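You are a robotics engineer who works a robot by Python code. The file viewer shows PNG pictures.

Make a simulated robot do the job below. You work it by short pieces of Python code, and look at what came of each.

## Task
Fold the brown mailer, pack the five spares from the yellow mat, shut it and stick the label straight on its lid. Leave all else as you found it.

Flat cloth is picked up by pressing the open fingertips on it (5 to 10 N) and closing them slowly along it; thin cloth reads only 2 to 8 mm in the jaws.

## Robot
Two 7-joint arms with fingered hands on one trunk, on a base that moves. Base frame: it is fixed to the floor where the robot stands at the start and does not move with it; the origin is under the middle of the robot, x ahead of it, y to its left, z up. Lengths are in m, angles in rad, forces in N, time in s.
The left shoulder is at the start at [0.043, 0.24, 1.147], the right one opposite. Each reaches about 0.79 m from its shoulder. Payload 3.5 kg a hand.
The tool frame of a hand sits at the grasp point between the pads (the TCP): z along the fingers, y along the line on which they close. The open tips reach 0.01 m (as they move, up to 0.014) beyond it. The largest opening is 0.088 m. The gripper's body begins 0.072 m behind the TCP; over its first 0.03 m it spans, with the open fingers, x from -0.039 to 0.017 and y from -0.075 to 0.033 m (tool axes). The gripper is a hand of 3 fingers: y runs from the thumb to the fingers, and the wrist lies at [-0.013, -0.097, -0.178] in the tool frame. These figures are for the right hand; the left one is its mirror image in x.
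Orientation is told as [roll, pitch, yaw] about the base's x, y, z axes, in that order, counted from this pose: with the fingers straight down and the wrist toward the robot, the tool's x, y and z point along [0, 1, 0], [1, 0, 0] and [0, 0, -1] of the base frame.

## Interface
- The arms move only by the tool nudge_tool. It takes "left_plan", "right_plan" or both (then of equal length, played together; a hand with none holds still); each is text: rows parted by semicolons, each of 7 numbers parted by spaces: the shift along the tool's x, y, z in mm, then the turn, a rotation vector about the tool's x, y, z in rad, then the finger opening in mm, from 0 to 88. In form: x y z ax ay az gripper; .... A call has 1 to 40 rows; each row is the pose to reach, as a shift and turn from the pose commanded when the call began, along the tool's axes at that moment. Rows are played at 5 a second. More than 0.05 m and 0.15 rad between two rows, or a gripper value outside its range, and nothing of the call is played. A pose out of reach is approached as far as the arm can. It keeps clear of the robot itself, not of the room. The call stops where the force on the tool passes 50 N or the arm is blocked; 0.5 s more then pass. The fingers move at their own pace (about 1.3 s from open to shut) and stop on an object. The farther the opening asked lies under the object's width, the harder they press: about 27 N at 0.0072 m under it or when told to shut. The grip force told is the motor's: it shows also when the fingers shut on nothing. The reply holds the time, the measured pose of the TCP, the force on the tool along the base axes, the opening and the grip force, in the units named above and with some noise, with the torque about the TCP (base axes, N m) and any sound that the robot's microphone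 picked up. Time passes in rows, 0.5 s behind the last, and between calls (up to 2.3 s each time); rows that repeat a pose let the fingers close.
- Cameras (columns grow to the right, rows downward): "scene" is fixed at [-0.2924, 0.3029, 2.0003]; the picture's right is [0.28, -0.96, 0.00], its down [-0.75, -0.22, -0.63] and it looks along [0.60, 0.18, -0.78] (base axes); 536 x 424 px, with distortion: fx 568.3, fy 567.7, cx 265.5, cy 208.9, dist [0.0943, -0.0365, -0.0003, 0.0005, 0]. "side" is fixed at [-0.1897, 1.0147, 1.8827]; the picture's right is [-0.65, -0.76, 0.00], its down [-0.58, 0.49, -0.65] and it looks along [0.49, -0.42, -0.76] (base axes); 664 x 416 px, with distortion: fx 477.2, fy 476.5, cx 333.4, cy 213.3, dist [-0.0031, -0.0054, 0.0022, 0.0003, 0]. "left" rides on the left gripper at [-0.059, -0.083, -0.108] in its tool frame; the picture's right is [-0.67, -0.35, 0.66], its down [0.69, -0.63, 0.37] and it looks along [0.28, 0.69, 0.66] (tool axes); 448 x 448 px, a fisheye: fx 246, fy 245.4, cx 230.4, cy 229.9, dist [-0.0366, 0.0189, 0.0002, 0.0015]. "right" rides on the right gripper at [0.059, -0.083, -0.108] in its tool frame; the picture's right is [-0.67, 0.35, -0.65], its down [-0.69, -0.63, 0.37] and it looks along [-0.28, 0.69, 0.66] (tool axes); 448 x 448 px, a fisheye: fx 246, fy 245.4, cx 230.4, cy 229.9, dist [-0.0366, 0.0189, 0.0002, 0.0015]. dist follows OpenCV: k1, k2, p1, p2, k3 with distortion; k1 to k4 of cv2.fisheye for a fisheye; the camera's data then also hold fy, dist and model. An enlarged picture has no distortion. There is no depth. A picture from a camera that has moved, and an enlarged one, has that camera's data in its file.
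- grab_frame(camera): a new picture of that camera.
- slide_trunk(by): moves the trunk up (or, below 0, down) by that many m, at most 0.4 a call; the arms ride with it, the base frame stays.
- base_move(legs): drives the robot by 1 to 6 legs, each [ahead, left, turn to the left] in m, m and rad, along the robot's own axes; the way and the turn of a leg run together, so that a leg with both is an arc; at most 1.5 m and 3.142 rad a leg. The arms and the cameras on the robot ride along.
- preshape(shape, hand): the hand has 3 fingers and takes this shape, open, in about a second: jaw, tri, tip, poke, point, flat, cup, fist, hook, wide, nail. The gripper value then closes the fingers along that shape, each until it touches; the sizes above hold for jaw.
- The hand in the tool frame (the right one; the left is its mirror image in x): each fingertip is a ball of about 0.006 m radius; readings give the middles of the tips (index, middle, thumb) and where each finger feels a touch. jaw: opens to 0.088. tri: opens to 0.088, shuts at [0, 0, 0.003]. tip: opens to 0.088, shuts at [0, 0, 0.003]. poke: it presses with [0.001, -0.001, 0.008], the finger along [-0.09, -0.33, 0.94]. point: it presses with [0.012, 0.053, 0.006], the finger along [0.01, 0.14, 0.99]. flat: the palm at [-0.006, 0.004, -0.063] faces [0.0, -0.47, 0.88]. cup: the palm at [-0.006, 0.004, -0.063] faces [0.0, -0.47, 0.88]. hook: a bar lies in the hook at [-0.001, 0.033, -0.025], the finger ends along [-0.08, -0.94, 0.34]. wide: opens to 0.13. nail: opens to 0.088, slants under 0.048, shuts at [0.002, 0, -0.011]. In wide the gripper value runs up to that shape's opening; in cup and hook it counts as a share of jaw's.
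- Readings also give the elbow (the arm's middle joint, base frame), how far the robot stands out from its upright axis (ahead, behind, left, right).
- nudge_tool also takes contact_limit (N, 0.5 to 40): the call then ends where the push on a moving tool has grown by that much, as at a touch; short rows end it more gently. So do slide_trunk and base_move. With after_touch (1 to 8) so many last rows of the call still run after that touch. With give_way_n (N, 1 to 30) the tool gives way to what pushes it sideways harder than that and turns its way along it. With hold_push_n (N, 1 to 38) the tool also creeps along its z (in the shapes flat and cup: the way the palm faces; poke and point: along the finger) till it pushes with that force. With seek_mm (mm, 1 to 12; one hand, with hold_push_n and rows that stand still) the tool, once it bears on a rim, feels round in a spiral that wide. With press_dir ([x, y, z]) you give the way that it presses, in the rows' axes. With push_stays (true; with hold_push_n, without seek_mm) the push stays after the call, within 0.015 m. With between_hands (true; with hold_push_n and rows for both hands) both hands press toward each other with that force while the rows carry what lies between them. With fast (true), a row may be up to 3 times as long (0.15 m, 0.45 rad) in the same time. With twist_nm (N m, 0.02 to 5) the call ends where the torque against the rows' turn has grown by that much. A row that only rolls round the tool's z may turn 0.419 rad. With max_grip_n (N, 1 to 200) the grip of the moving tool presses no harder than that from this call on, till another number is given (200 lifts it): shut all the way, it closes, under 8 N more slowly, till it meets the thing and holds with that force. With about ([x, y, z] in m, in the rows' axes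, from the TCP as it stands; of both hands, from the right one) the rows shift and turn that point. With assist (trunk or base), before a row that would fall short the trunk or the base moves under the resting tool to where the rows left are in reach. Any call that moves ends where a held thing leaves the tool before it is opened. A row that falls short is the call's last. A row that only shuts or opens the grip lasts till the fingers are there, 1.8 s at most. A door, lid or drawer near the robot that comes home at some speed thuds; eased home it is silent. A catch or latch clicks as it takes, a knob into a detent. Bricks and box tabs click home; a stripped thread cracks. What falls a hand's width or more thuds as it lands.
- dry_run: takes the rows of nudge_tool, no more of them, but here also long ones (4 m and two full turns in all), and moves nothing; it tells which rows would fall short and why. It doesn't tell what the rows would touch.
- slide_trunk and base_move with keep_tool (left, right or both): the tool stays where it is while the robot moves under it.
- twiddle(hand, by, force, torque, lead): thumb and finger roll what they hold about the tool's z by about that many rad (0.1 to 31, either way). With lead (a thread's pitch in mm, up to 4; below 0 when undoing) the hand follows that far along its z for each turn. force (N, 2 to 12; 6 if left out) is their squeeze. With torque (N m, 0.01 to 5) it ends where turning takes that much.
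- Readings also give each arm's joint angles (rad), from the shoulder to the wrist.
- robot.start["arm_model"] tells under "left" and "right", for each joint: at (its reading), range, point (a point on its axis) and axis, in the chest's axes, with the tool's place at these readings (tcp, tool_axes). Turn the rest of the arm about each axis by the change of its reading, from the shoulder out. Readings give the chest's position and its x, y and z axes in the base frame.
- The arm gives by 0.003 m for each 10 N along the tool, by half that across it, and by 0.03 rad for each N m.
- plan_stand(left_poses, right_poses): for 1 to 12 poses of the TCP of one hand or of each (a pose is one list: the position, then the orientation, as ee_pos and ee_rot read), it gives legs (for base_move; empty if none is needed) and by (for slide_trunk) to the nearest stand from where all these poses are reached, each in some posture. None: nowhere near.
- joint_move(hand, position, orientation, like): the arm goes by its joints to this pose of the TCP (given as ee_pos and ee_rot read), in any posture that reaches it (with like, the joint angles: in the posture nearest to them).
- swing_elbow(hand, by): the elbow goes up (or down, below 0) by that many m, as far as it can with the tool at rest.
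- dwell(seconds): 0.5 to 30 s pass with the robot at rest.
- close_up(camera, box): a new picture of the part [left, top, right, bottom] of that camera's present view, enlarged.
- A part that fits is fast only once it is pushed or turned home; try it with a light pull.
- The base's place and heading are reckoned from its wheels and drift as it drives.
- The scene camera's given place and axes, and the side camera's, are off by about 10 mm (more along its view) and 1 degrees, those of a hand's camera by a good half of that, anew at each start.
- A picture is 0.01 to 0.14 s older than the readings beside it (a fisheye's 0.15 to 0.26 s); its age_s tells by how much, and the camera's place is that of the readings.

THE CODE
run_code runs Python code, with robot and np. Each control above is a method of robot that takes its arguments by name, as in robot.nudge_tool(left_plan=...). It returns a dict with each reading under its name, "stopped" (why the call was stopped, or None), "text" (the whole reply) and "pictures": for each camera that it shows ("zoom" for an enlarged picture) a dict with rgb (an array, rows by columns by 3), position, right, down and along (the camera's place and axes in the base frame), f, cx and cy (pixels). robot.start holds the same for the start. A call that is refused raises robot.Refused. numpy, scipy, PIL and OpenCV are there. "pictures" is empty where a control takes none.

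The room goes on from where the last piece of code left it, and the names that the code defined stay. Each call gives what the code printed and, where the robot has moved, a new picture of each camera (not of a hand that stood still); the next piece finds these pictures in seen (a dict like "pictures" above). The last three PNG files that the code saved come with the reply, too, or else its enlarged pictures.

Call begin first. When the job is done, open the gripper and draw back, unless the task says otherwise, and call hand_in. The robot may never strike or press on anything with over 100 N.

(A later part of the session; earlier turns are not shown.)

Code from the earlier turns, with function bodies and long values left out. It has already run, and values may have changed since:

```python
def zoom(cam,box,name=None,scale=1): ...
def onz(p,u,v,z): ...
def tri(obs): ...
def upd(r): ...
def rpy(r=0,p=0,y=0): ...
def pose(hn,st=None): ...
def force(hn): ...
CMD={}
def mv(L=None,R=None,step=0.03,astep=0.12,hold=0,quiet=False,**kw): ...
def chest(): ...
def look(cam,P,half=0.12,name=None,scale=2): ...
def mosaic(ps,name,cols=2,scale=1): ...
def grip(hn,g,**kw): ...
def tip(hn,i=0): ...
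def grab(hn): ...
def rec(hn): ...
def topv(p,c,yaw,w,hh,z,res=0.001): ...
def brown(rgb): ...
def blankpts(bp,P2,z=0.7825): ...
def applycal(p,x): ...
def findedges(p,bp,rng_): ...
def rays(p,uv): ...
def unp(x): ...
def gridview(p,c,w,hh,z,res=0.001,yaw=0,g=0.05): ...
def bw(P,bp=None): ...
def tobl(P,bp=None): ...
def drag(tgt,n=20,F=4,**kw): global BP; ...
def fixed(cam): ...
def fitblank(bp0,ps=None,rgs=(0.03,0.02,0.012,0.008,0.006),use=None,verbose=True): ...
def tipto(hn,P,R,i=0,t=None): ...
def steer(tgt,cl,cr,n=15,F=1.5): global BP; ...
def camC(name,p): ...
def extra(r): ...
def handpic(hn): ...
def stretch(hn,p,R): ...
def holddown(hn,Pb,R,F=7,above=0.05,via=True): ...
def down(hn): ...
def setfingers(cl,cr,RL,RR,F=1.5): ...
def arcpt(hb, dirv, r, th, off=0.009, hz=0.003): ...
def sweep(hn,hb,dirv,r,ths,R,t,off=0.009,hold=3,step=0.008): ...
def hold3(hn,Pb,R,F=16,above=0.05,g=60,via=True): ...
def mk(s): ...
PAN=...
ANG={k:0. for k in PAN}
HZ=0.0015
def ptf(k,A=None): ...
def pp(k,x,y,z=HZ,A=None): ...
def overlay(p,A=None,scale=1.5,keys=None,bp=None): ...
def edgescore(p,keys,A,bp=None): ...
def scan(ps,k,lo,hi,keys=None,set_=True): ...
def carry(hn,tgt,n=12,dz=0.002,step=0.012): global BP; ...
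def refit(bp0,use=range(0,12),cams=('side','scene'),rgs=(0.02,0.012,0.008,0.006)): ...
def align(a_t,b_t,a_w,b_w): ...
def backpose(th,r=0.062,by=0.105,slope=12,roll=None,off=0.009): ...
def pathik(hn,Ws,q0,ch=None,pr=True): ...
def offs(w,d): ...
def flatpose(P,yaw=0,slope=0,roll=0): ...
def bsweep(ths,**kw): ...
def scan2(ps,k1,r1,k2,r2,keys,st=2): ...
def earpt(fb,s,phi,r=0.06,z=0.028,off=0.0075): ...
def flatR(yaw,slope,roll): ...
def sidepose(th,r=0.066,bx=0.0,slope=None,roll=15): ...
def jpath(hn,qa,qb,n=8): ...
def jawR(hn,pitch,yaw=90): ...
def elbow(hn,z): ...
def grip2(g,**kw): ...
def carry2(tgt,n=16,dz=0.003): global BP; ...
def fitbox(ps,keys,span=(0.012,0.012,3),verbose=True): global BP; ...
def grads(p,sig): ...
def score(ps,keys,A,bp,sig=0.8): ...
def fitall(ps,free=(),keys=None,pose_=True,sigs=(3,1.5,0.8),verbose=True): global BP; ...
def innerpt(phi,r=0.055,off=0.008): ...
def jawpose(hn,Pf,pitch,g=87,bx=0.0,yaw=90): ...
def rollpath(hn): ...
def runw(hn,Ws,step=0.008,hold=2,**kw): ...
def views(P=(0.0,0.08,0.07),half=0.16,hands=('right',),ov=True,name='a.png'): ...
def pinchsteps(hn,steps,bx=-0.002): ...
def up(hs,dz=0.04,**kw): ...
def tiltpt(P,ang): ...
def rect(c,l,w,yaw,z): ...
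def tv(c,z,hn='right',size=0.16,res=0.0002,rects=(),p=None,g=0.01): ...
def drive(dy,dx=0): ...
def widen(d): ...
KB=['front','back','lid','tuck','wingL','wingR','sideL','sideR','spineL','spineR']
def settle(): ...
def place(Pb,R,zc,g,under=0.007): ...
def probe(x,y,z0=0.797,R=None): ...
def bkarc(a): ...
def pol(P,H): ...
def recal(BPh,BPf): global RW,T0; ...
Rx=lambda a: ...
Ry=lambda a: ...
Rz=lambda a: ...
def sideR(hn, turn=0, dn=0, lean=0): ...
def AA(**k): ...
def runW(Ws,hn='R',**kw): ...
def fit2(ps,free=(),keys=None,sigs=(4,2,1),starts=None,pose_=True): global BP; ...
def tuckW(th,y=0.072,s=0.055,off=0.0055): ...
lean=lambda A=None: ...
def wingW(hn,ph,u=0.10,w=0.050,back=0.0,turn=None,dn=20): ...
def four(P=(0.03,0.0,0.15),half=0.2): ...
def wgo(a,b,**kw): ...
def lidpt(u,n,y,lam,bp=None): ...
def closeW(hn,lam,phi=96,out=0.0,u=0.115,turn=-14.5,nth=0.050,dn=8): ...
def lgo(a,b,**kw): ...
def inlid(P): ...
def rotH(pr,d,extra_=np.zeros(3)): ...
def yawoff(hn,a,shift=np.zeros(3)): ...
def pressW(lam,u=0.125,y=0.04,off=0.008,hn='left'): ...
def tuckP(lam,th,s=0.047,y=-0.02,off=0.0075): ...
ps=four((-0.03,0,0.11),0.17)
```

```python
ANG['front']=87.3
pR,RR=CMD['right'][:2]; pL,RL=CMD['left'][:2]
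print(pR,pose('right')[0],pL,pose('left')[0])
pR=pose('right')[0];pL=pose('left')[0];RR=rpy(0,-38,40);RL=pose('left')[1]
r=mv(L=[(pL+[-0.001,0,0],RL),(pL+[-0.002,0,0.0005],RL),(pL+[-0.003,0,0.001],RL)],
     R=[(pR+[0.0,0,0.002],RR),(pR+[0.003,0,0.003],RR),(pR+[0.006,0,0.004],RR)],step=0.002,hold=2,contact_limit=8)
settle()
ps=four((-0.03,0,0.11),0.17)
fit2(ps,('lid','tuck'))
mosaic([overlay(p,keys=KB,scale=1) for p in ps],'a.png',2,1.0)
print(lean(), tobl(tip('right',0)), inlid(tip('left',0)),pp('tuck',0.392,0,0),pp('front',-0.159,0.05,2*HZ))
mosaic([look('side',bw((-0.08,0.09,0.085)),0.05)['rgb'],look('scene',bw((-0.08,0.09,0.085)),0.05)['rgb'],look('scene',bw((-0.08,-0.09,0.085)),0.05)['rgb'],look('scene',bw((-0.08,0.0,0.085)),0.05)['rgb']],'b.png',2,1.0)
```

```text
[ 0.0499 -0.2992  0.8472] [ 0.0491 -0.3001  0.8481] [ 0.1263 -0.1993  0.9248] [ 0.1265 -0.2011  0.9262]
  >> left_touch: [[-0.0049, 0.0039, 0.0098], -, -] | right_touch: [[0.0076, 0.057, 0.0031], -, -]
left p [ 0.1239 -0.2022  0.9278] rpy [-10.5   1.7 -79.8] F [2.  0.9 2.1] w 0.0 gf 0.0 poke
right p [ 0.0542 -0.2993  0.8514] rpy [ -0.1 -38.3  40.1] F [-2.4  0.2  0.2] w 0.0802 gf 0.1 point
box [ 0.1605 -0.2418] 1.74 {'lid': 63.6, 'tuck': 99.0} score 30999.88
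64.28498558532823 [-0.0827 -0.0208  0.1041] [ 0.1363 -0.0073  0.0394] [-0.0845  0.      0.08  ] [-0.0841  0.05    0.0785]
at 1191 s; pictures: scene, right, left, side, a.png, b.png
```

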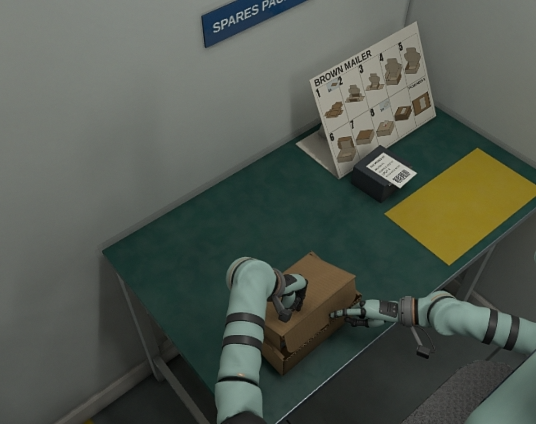

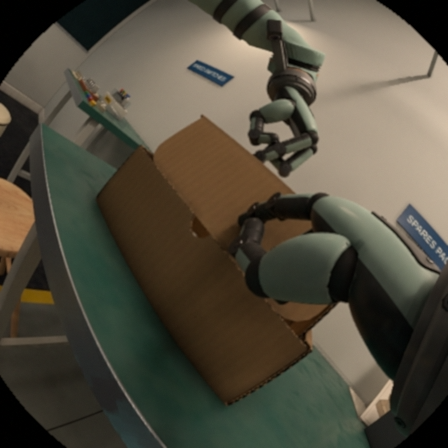

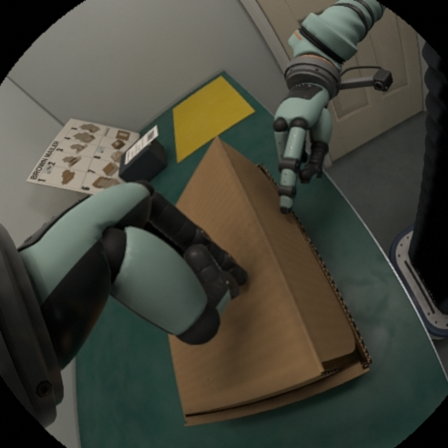

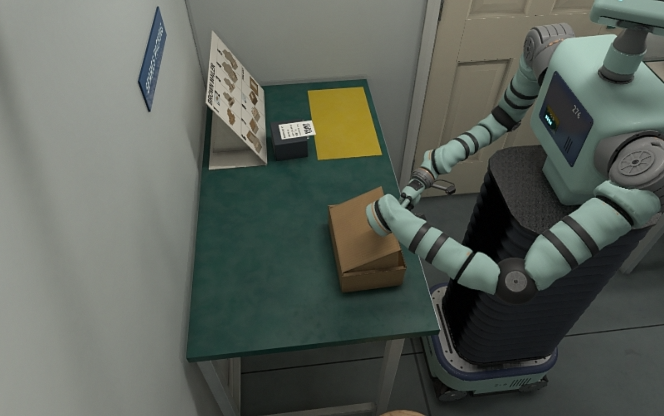

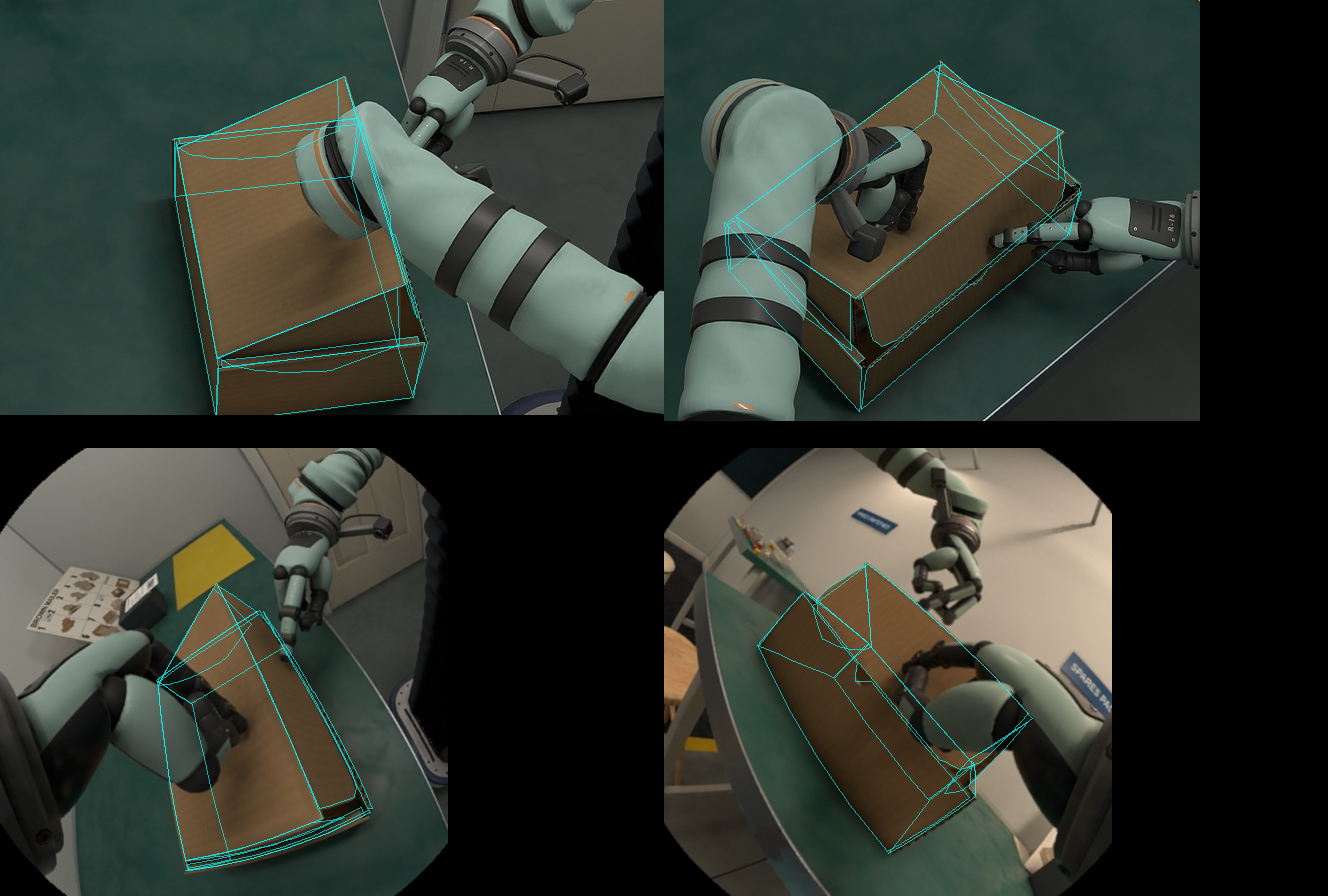

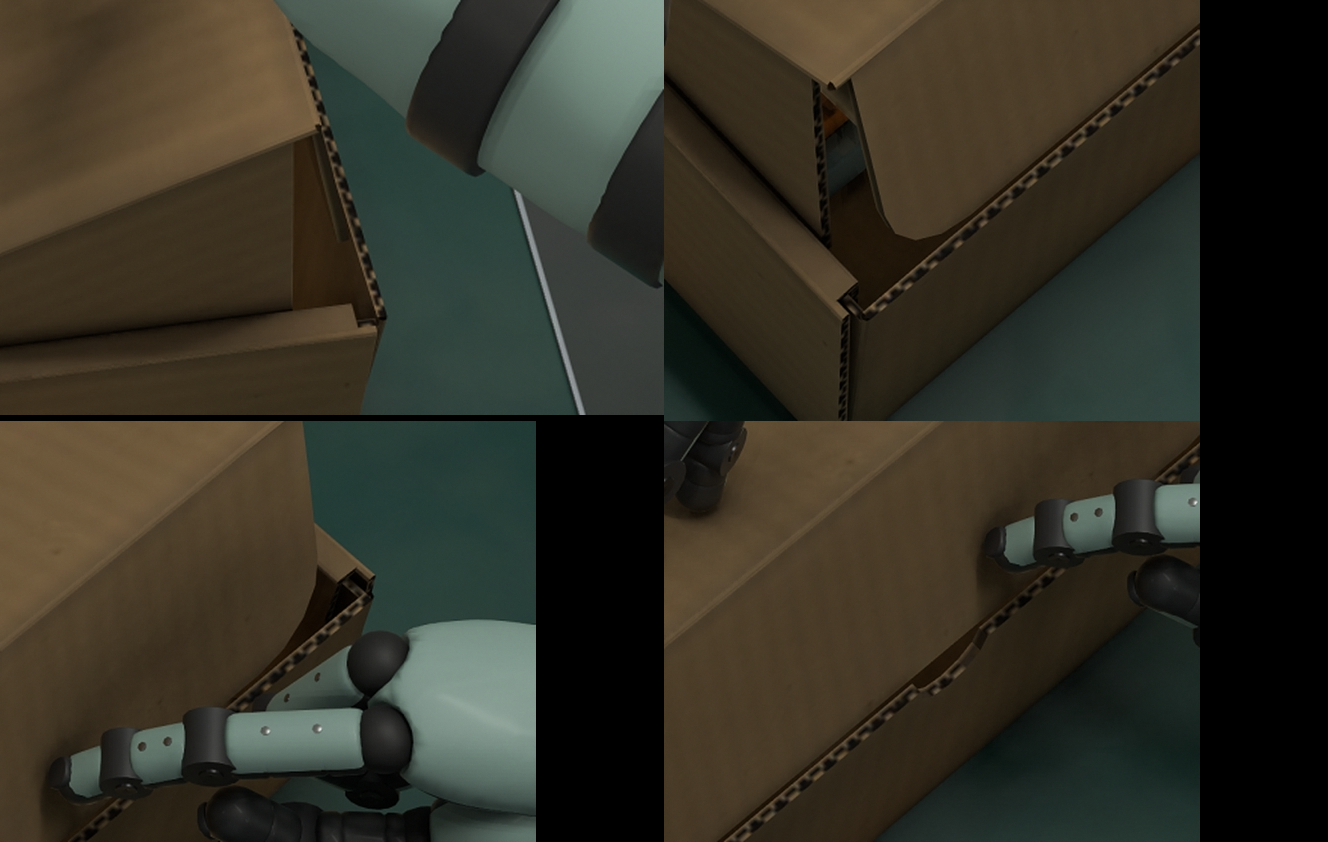

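```python
pR=CMD['right'][0].copy();pL=CMD['left'][0].copy()
r=mv(L=[(pL+[-0.001,-0.001,0.0005],RL),(pL+[-0.002,-0.002,0.001],RL)],
     R=[(pR+[0.002,0.002,0.0],RR),(pR+[0.0045,0.004,-0.0005],RR)],step=0.003,hold=1,contact_limit=8)
ps=[look('side',bw((-0.03,0,0.11)),0.17),look('scene',bw((-0.03,0,0.11)),0.17)]
fit2(ps,('lid','tuck'))
print(lean(), tobl(tip('right',0)), inlid(tip('left',0)),pp('tuck',0.392,0,0),pp('front',-0.159,0.05,2*HZ))
mosaic([look('side',bw((-0.08,0.09,0.085)),0.05)['rgb'],look('scene',bw((-0.08,0.09,0.085)),0.05)['rgb'],look('scene',bw((-0.08,-0.09,0.085)),0.05)['rgb'],look('scene',bw((-0.08,0.0,0.085)),0.05)['rgb']],'b.png',2,1.0)
```

```text
>> left_touch: [[-0.0038, 0.0036, 0.0086], -, -] | right_touch: [[0.0085, 0.0584, 0.0028], -, -]
left p [ 0.1212 -0.2042  0.9295] rpy [-10.5   1.7 -79.8] F [ 0.6 -0.5  1.6] w 0.0 gf 0.1 poke
right p [ 0.0583 -0.2961  0.852 ] rpy [ -0.2 -38.3  40. ] F [-3.3  0.   0.2] w 0.0802 gf 0.1 point
box [ 0.1625 -0.2432] 2.64 {'lid': 65.1, 'tuck': 102.1} score 15530.09
65.82242796880104 [-0.0809 -0.0125  0.1053] [ 0.1404 -0.0109  0.0397] [-0.0806  0.      0.0745] [-0.0841  0.05    0.0785]
at 1192 s; pictures: scene, right, side, b.png
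```

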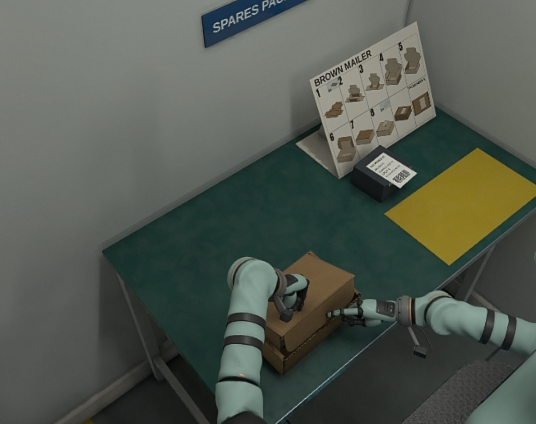

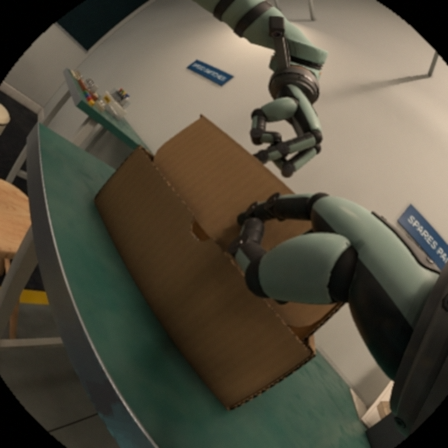

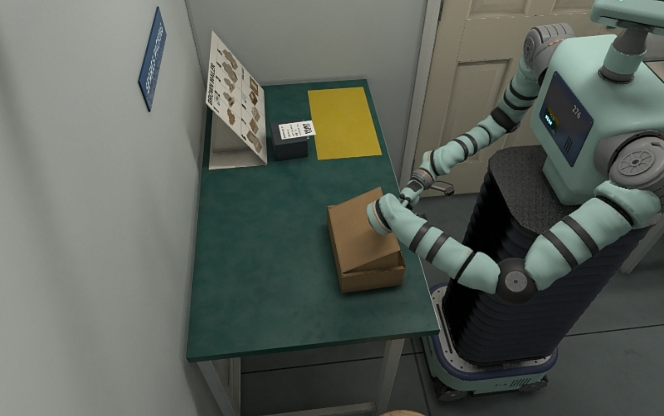

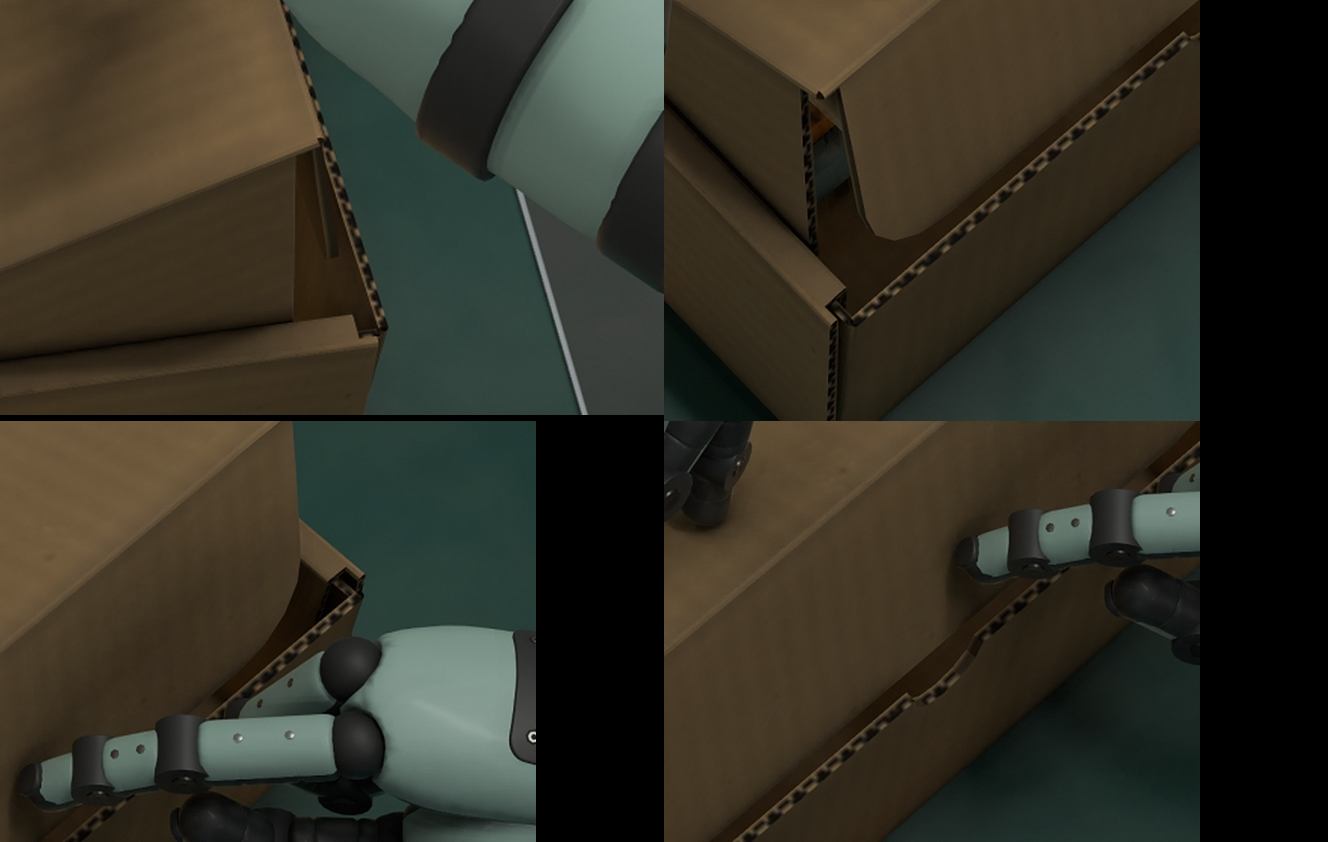

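```python
print([tobl(tip('right',i)).round(4) for i in range(3)])
pR=CMD['right'][0].copy();pL=CMD['left'][0].copy()
r=mv(L=[(pL+[-0.002,0,-0.005],RL),(pL+[-0.0045,0,-0.012],RL)],
     R=[(pR+[-0.0005,0,-0.004],RR),(pR+[-0.002,0,-0.009],RR)],step=0.003,hold=1,contact_limit=6)
ps=[look('side',bw((-0.03,0,0.11)),0.17),look('scene',bw((-0.03,0,0.11)),0.17)]
fit2(ps,('lid','tuck'))
print(lean(), tobl(tip('right',0)), inlid(tip('left',0)),pp('tuck',0.392,0,0),pp('front',-0.159,0.05,2*HZ))
mosaic([look('side',bw((-0.08,0.09,0.085)),0.05)['rgb'],look('scene',bw((-0.08,0.09,0.085)),0.05)['rgb'],look('scene',bw((-0.08,-0.09,0.085)),0.05)['rgb'],look('scene',bw((-0.08,0.0,0.085)),0.05)['rgb']],'b.png',2,1.0)
```

```text
[array([-0.0809, -0.0125,  0.1053]), array([-0.1286, -0.0758,  0.1055]), array([-0.1098, -0.0328,  0.106 ])]
  >> left_touch: [[-0.0046, 0.0045, 0.0094], -, -] | right_touch: [[0.0089, 0.0581, 0.0045], -, -]
left p [ 0.1182 -0.2025  0.9167] rpy [-10.5   1.6 -79.8] F [0.2 1.6 1.5] w 0.0 gf 0.1 poke
right p [ 0.0587 -0.2957  0.843 ] rpy [ -0.2 -38.3  39.9] F [-2.  -0.1  0. ] w 0.0802 gf 0.0 point
box [ 0.165  -0.2421] 3.47 {'lid': 70.4, 'tuck': 101.9} score 16069.3
71.11238413815866 [-0.0817 -0.0138  0.0954] [ 0.1387 -0.0093  0.0422] [-0.0797  0.      0.0597] [-0.0841  0.05    0.0785]
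at 1194 s; pictures: scene, right, left, side, b.png
```

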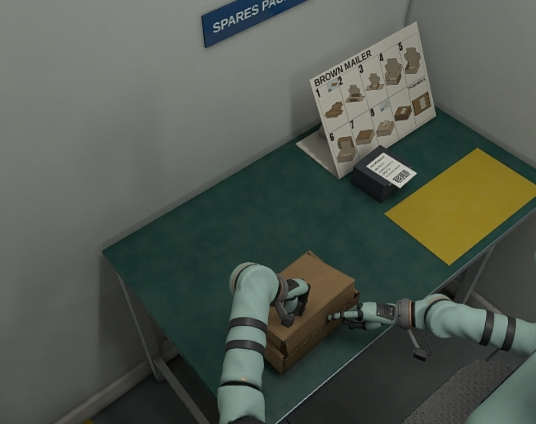

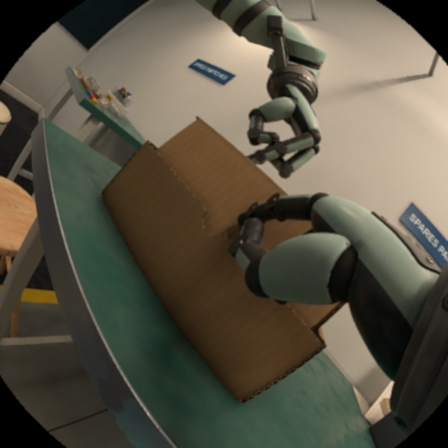

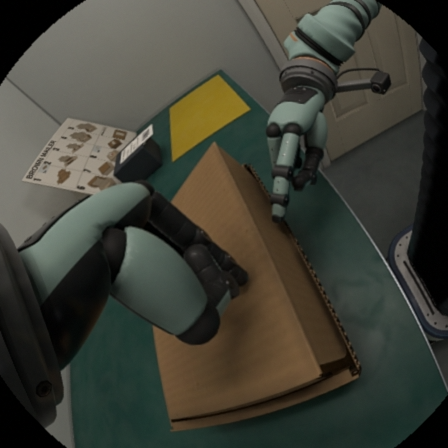

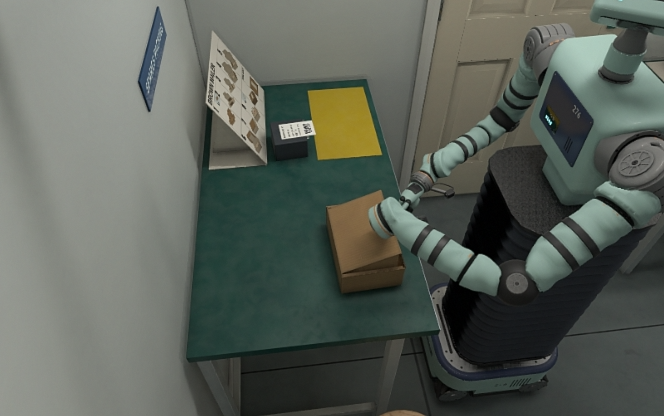

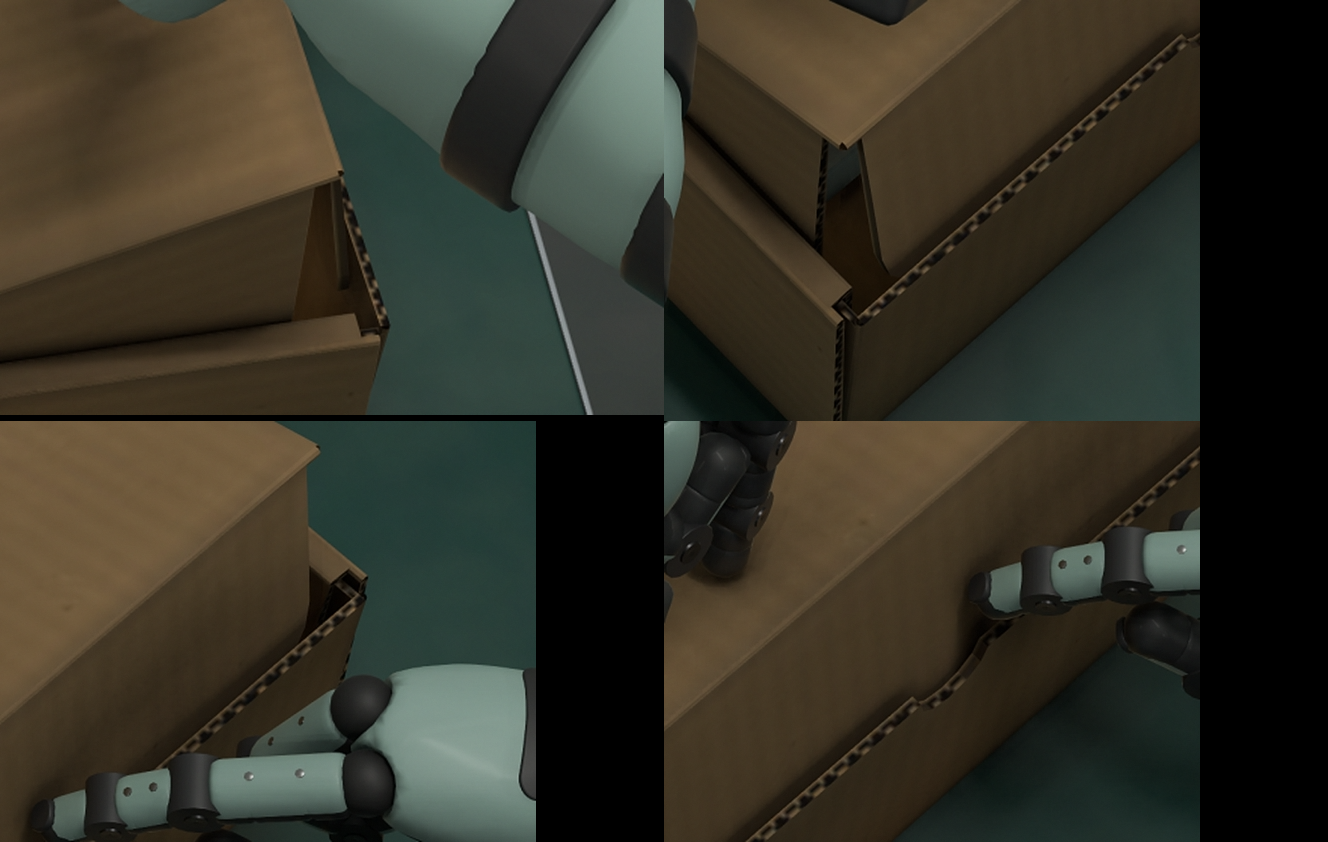

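```python
pR=CMD['right'][0].copy()
r=mv(R=[(pR+[-0.01,0,0.002],RR),(pR+[-0.04,-0.03,0.03],RR)],step=0.01)
r=mv(L=[pressW(l,u=0.138,y=0.042,off=0.0085) for l in (73,76,79,82,85)],step=0.005,hold=2,contact_limit=8)
ps=[look('side',bw((-0.0,0,0.07)),0.17),look('scene',bw((-0.0,0,0.07)),0.17)]
fit2(ps,('lid',),keys=['front','back','lid','sideL','sideR','spineL','spineR'])
print(lean(), inlid(tip('left',0)))
mosaic([p['rgb'] for p in ps],'b.png',2,1.0)
```

```text
>> left_touch: [[-0.0039, 0.0038, 0.0092], -, -]
right p [ 0.0171 -0.3267  0.8738] rpy [  0.1 -38.2  39.8] F [-0.6  0.1 -0.1] w 0.0802 gf 0.1 point
  >> left_touch: [[-0.0038, 0.0032, 0.0085], -, -]
left p [ 0.1085 -0.203   0.8826] rpy [ -2.2   0.2 -76.6] F [0.2 1.3 2.1] w 0.0 gf 0.0 poke
box [ 0.1654 -0.2431] 3.29 {'lid': 85.7} score 15075.78
86.36015395060016 [ 0.139  -0.0115  0.0429]
at 1199 s; pictures: scene, right, left, side, b.png
```

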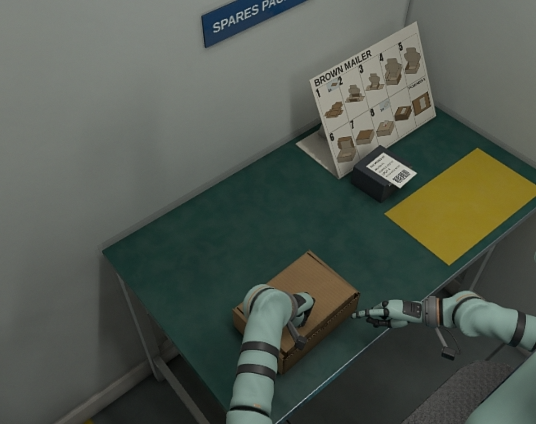

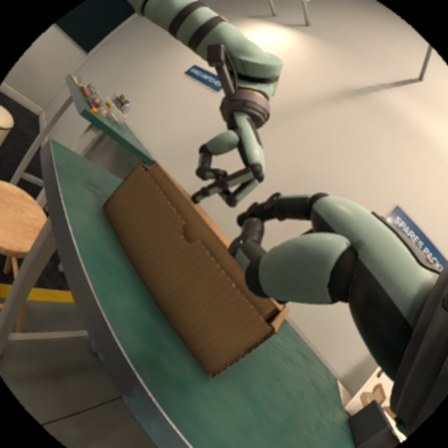

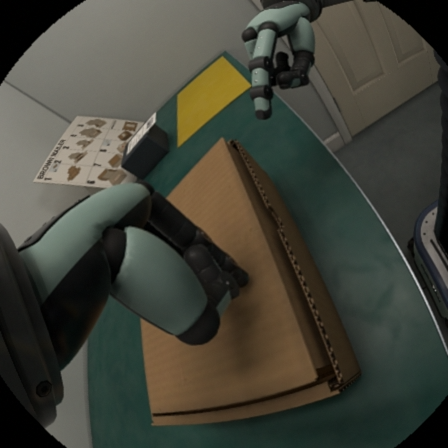

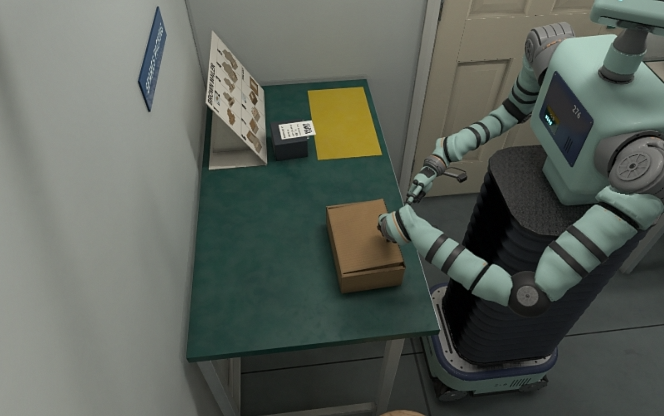

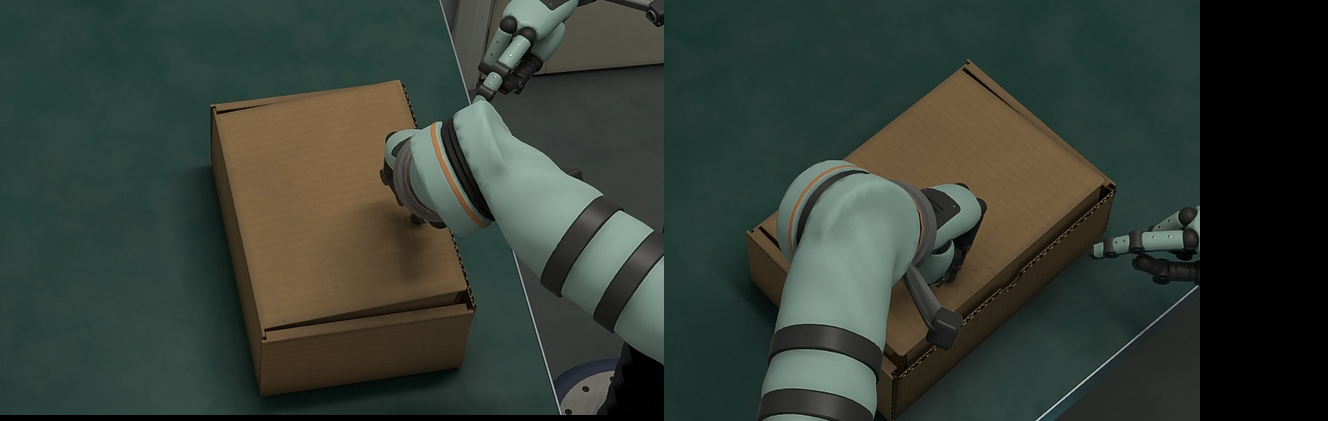

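```python
for l in (87.5,89,90,91,92,93,94):
    r=mv(L=[pressW(l,u=0.138,y=0.042,off=0.0085)],step=0.003,hold=2,contact_limit=8,quiet=True)
    print(l,pose('left')[0].round(4),np.round(force('left'),1),r['stopped'],[s for s in r['text'].split('\n') if 'sound' in s.lower() or 'click' in s.lower()])
    if r['stopped'] or force('left')[2]>7: break
ps=[look('side',bw((-0.0,0,0.07)),0.17),look('scene',bw((-0.0,0,0.07)),0.17)]
mosaic([p['rgb'] for p in ps],'b.png',2,1.0)
```

```text
87.5 [ 0.1069 -0.2033  0.8771] [-0.3  0.9  1.5] None []
89 [ 0.1076 -0.2063  0.8744] [0.9 0.7 0.8] None []
90 [ 0.1061 -0.2009  0.8694] [ 0.1 -0.8  1.1] None []
91 [ 0.1059 -0.2013  0.8675] [0.4 0.1 0.9] None []
92 [ 0.1049 -0.2006  0.8661] [0.3 0.9 4. ] None []
93 [ 0.1052 -0.2018  0.8651] [ 0.   1.  11.7] None []
at 1205 s; pictures: scene, left, side, b.png
```

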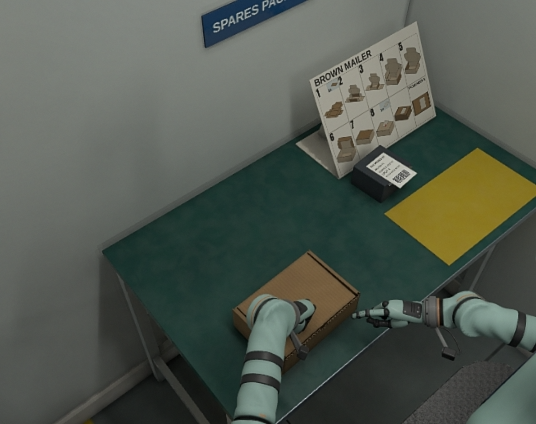

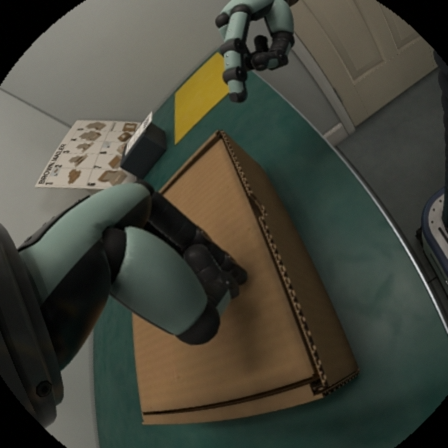

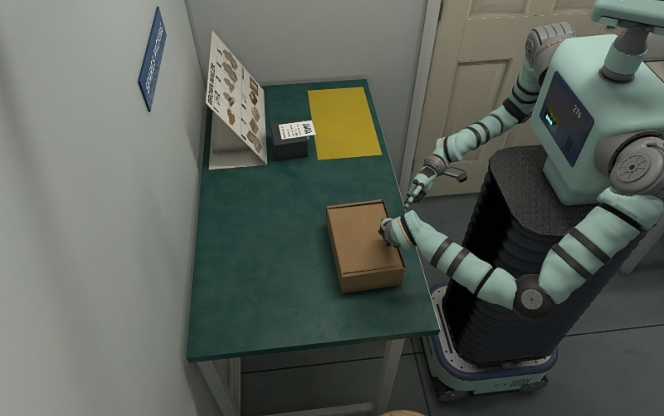

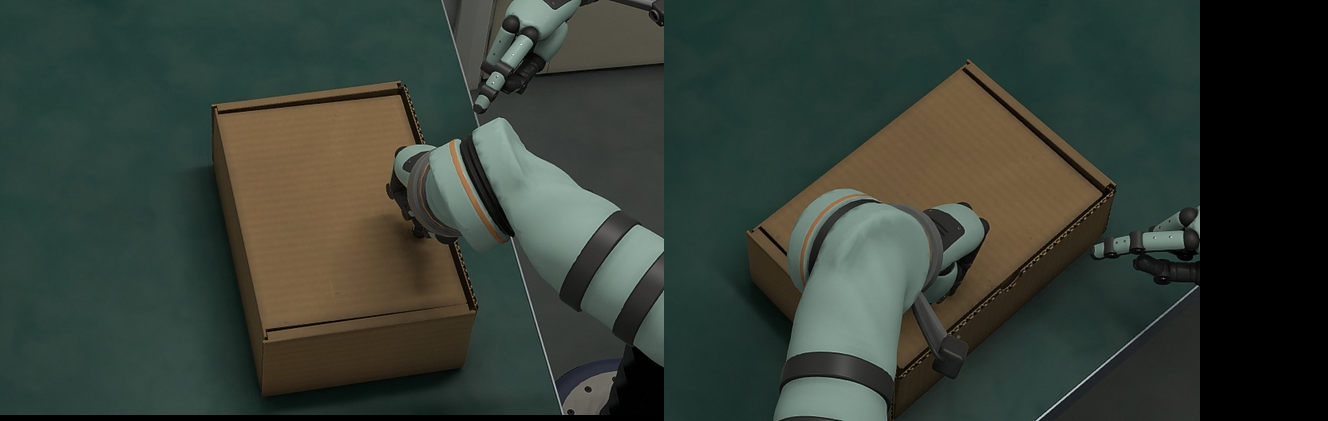

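```python
up(['left'],0.02,step=0.004)
upd(robot.dwell(seconds=3))
ps=[look('side',bw((-0.0,0,0.07)),0.17),look('scene',bw((-0.0,0,0.07)),0.17)]
fit2(ps,('lid',),keys=['front','back','lid','sideL','sideR','spineL','spineR'])
print(lean(), inlid(tip('left',0)),force('left'))
mosaic([p['rgb'] for p in ps]+[look('scene',bw((-0.08,-0.1,0.08)),0.04)['rgb'],look('side',bw((-0.06,0.11,0.08)),0.04)['rgb']],'b.png',2,1.0)
```

```text
box [ 0.1641 -0.2415] 2.94 {'lid': 91.1} score 16024.18
91.77782008394058 [ 0.1399 -0.0264  0.0437] [-1.0036  0.4035  0.2   ]
at 1210 s; pictures: scene, left, side, b.png
```

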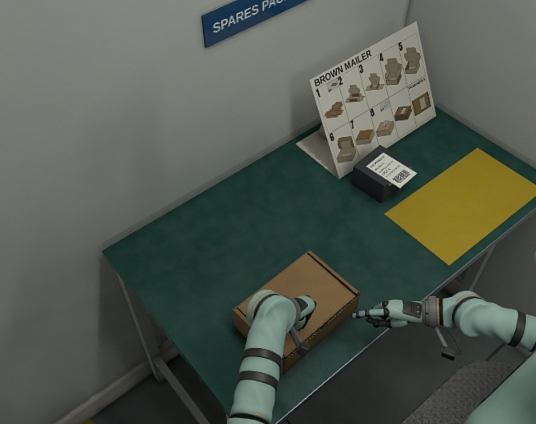

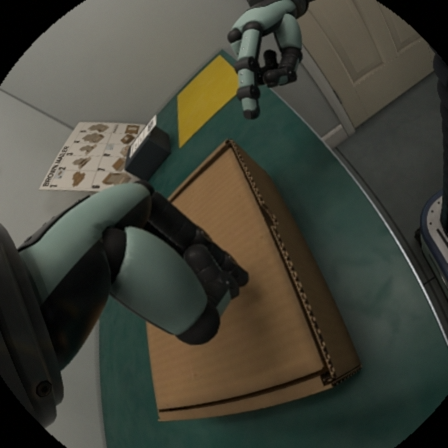

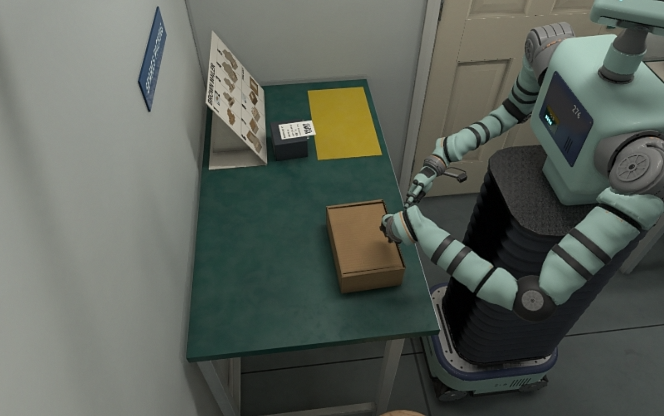

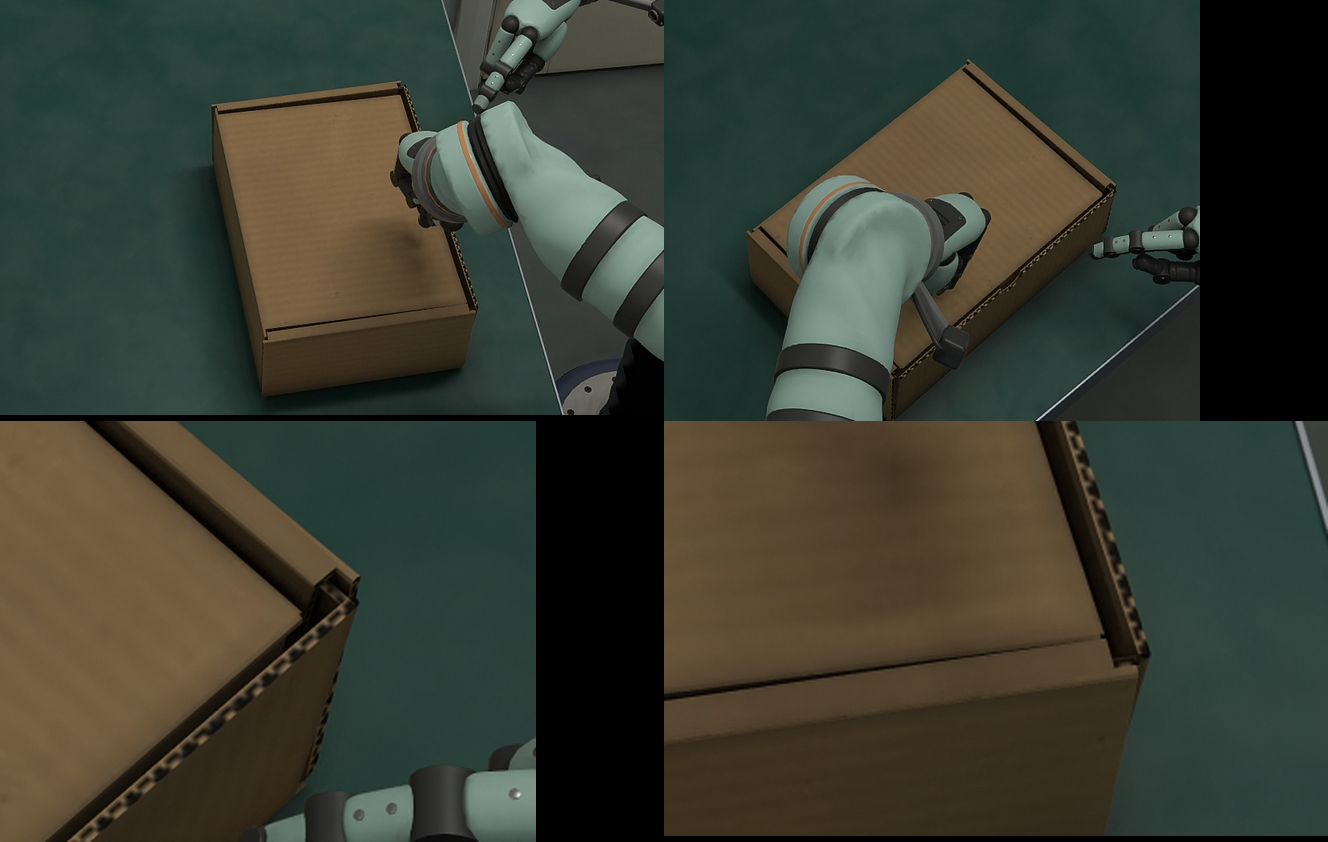

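```python
pL=pose('left')[0]
r=mv(L=[(pL+[0,0,0.06],pose('left')[1]),(np.array([0.08,-0.05,1.02]),rpy(0,0,-70))])
pa=look('side',(0.31,-0.71,0.85),0.10); pb=look('scene',(0.31,-0.71,0.85),0.10)
mosaic([pa['rgb'],pb['rgb']],'a.png',2,1.4)
pc=look('scene',(0.45,-0.88,0.87),0.13); pd=look('side',(0.45,-0.88,0.87),0.13)
mosaic([pc['rgb'],pd['rgb']],'b.png',2,1.4)
```

```text
left p [ 0.0796 -0.0491  1.0198] rpy [ -0.3   0.2 -69.9] F [ 0.6  0.8 -0.4] w 0.0 gf 0.1 poke
at 1212 s; pictures: scene, left, side, a.png, b.png
```

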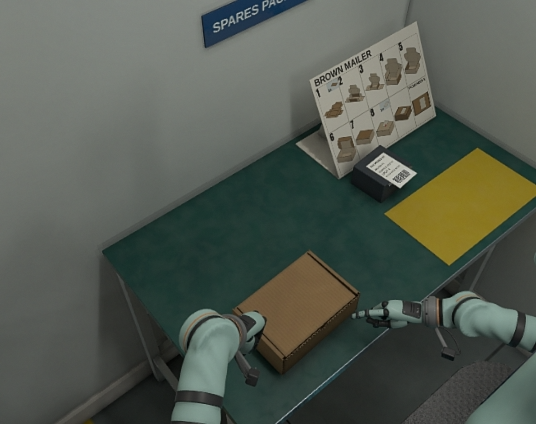

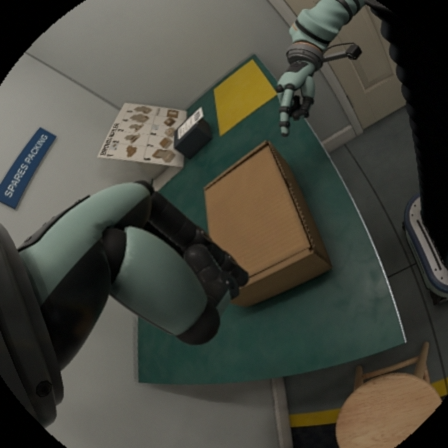

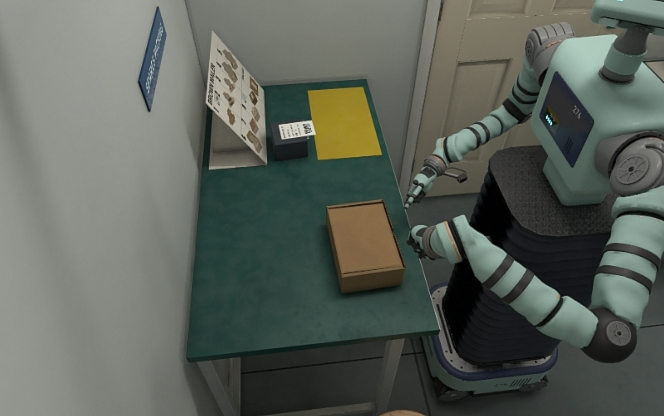

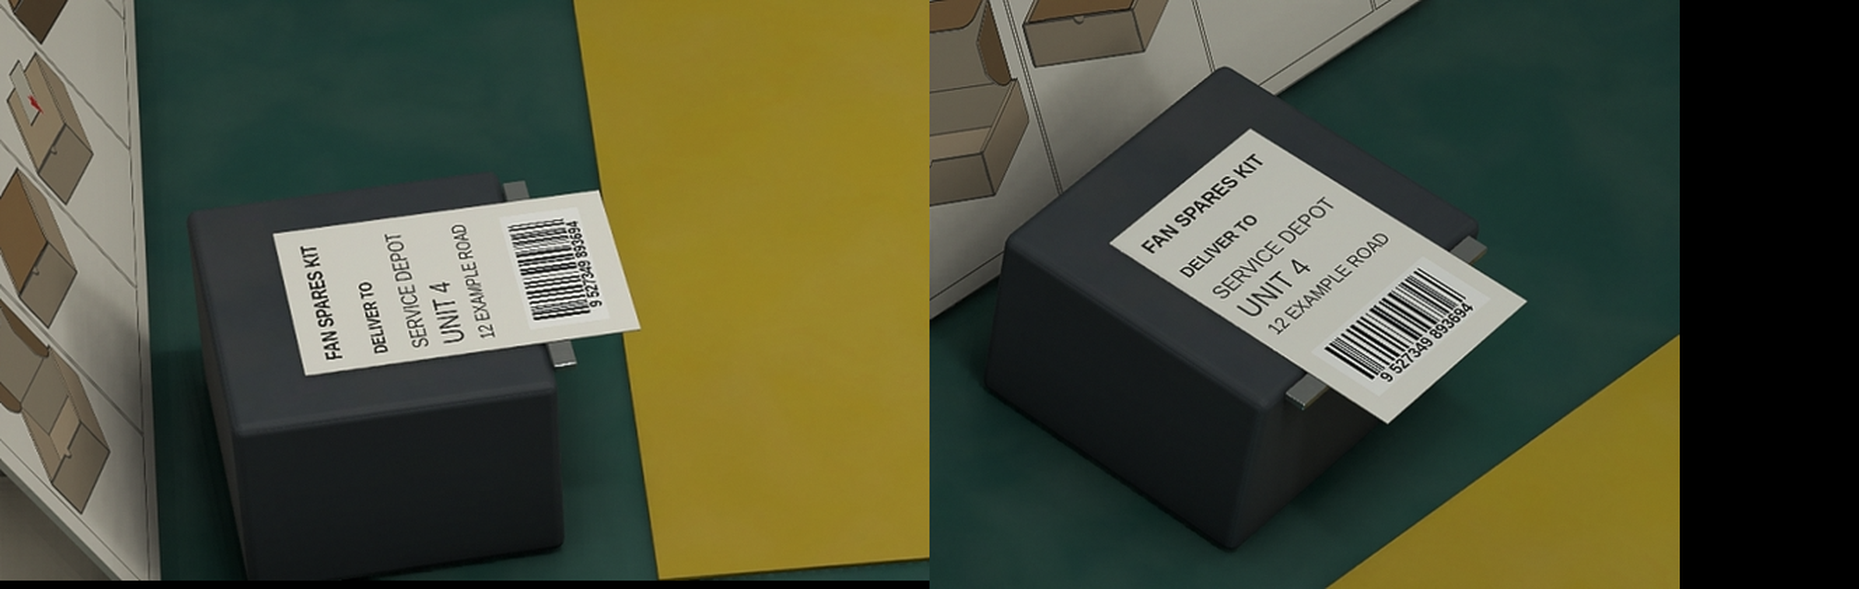

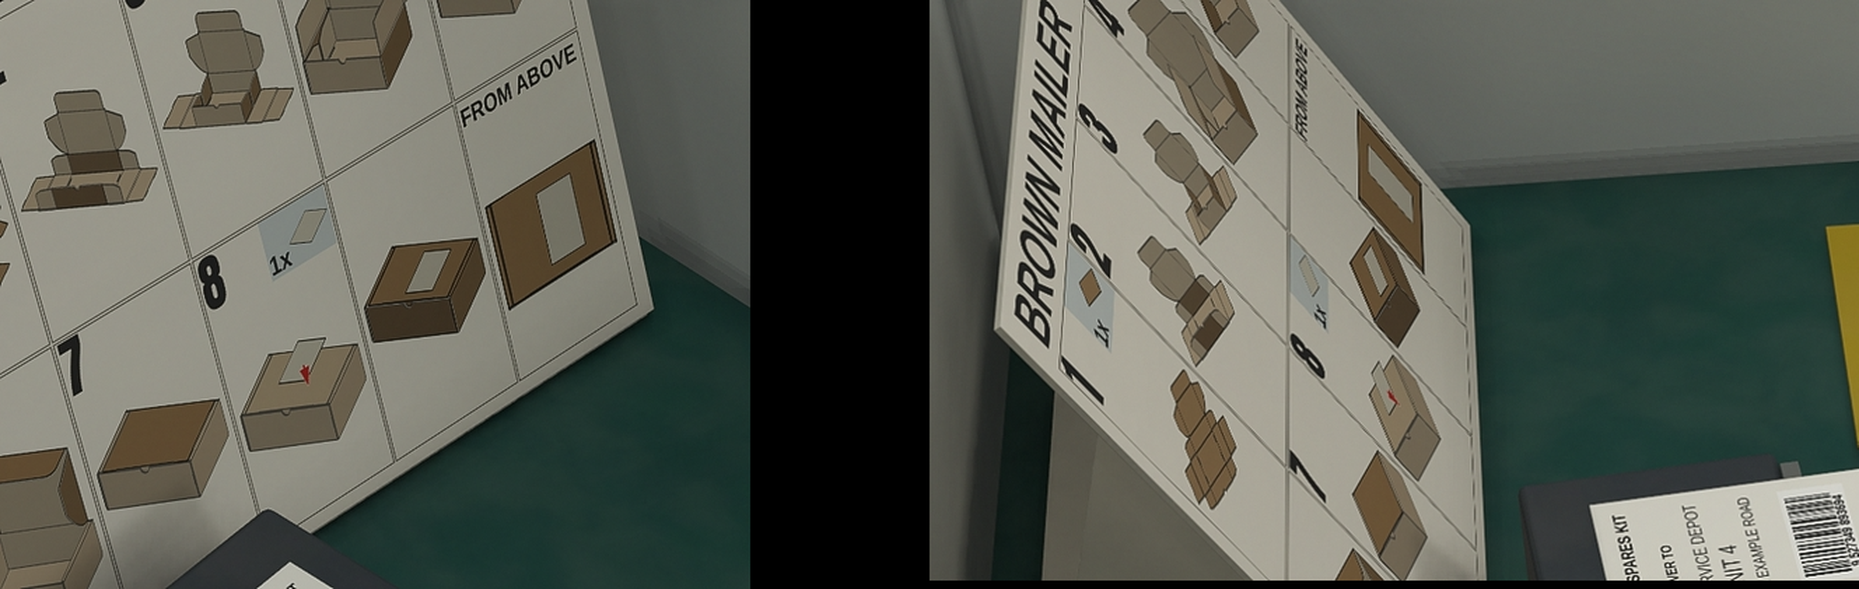

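```python
s=1.4;ox=664*s
A_=[(273,234),(599,190),(641,329),(306,376)]
B_=[(1250,129),(1527,301),(1388,424),(1110,243)]
LC=[]
for a,b in zip(A_,B_):
    ua=((a[0]+.5)/s-.5,(a[1]+.5)/s-.5);ub=((b[0]-ox+.5)/s-.5,(b[1]+.5)/s-.5)
    o=tri([(pa,*ua),(pb,*ub)]) if False else None
    LC.append((ua,ub))
print(LC)
pe=look('scene',onz(pc,((550+.5)/s-.5),((222+.5)/s-.5),0.83) if False else (0.44,-1.0,0.83),0.06)
mosaic([pe['rgb']],'b.png',1,2)
```

```text
[((194.85714285714286, 167.0), (228.7142857142858, 92.0)), ((427.7142857142857, 135.57142857142858), (426.57142857142867, 214.85714285714286)), ((457.7142857142857, 234.85714285714286), (327.2857142857144, 302.7142857142857)), ((218.42857142857144, 268.42857142857144), (128.71428571428578, 173.42857142857144))]
at 1212 s; pictures: b.png
```

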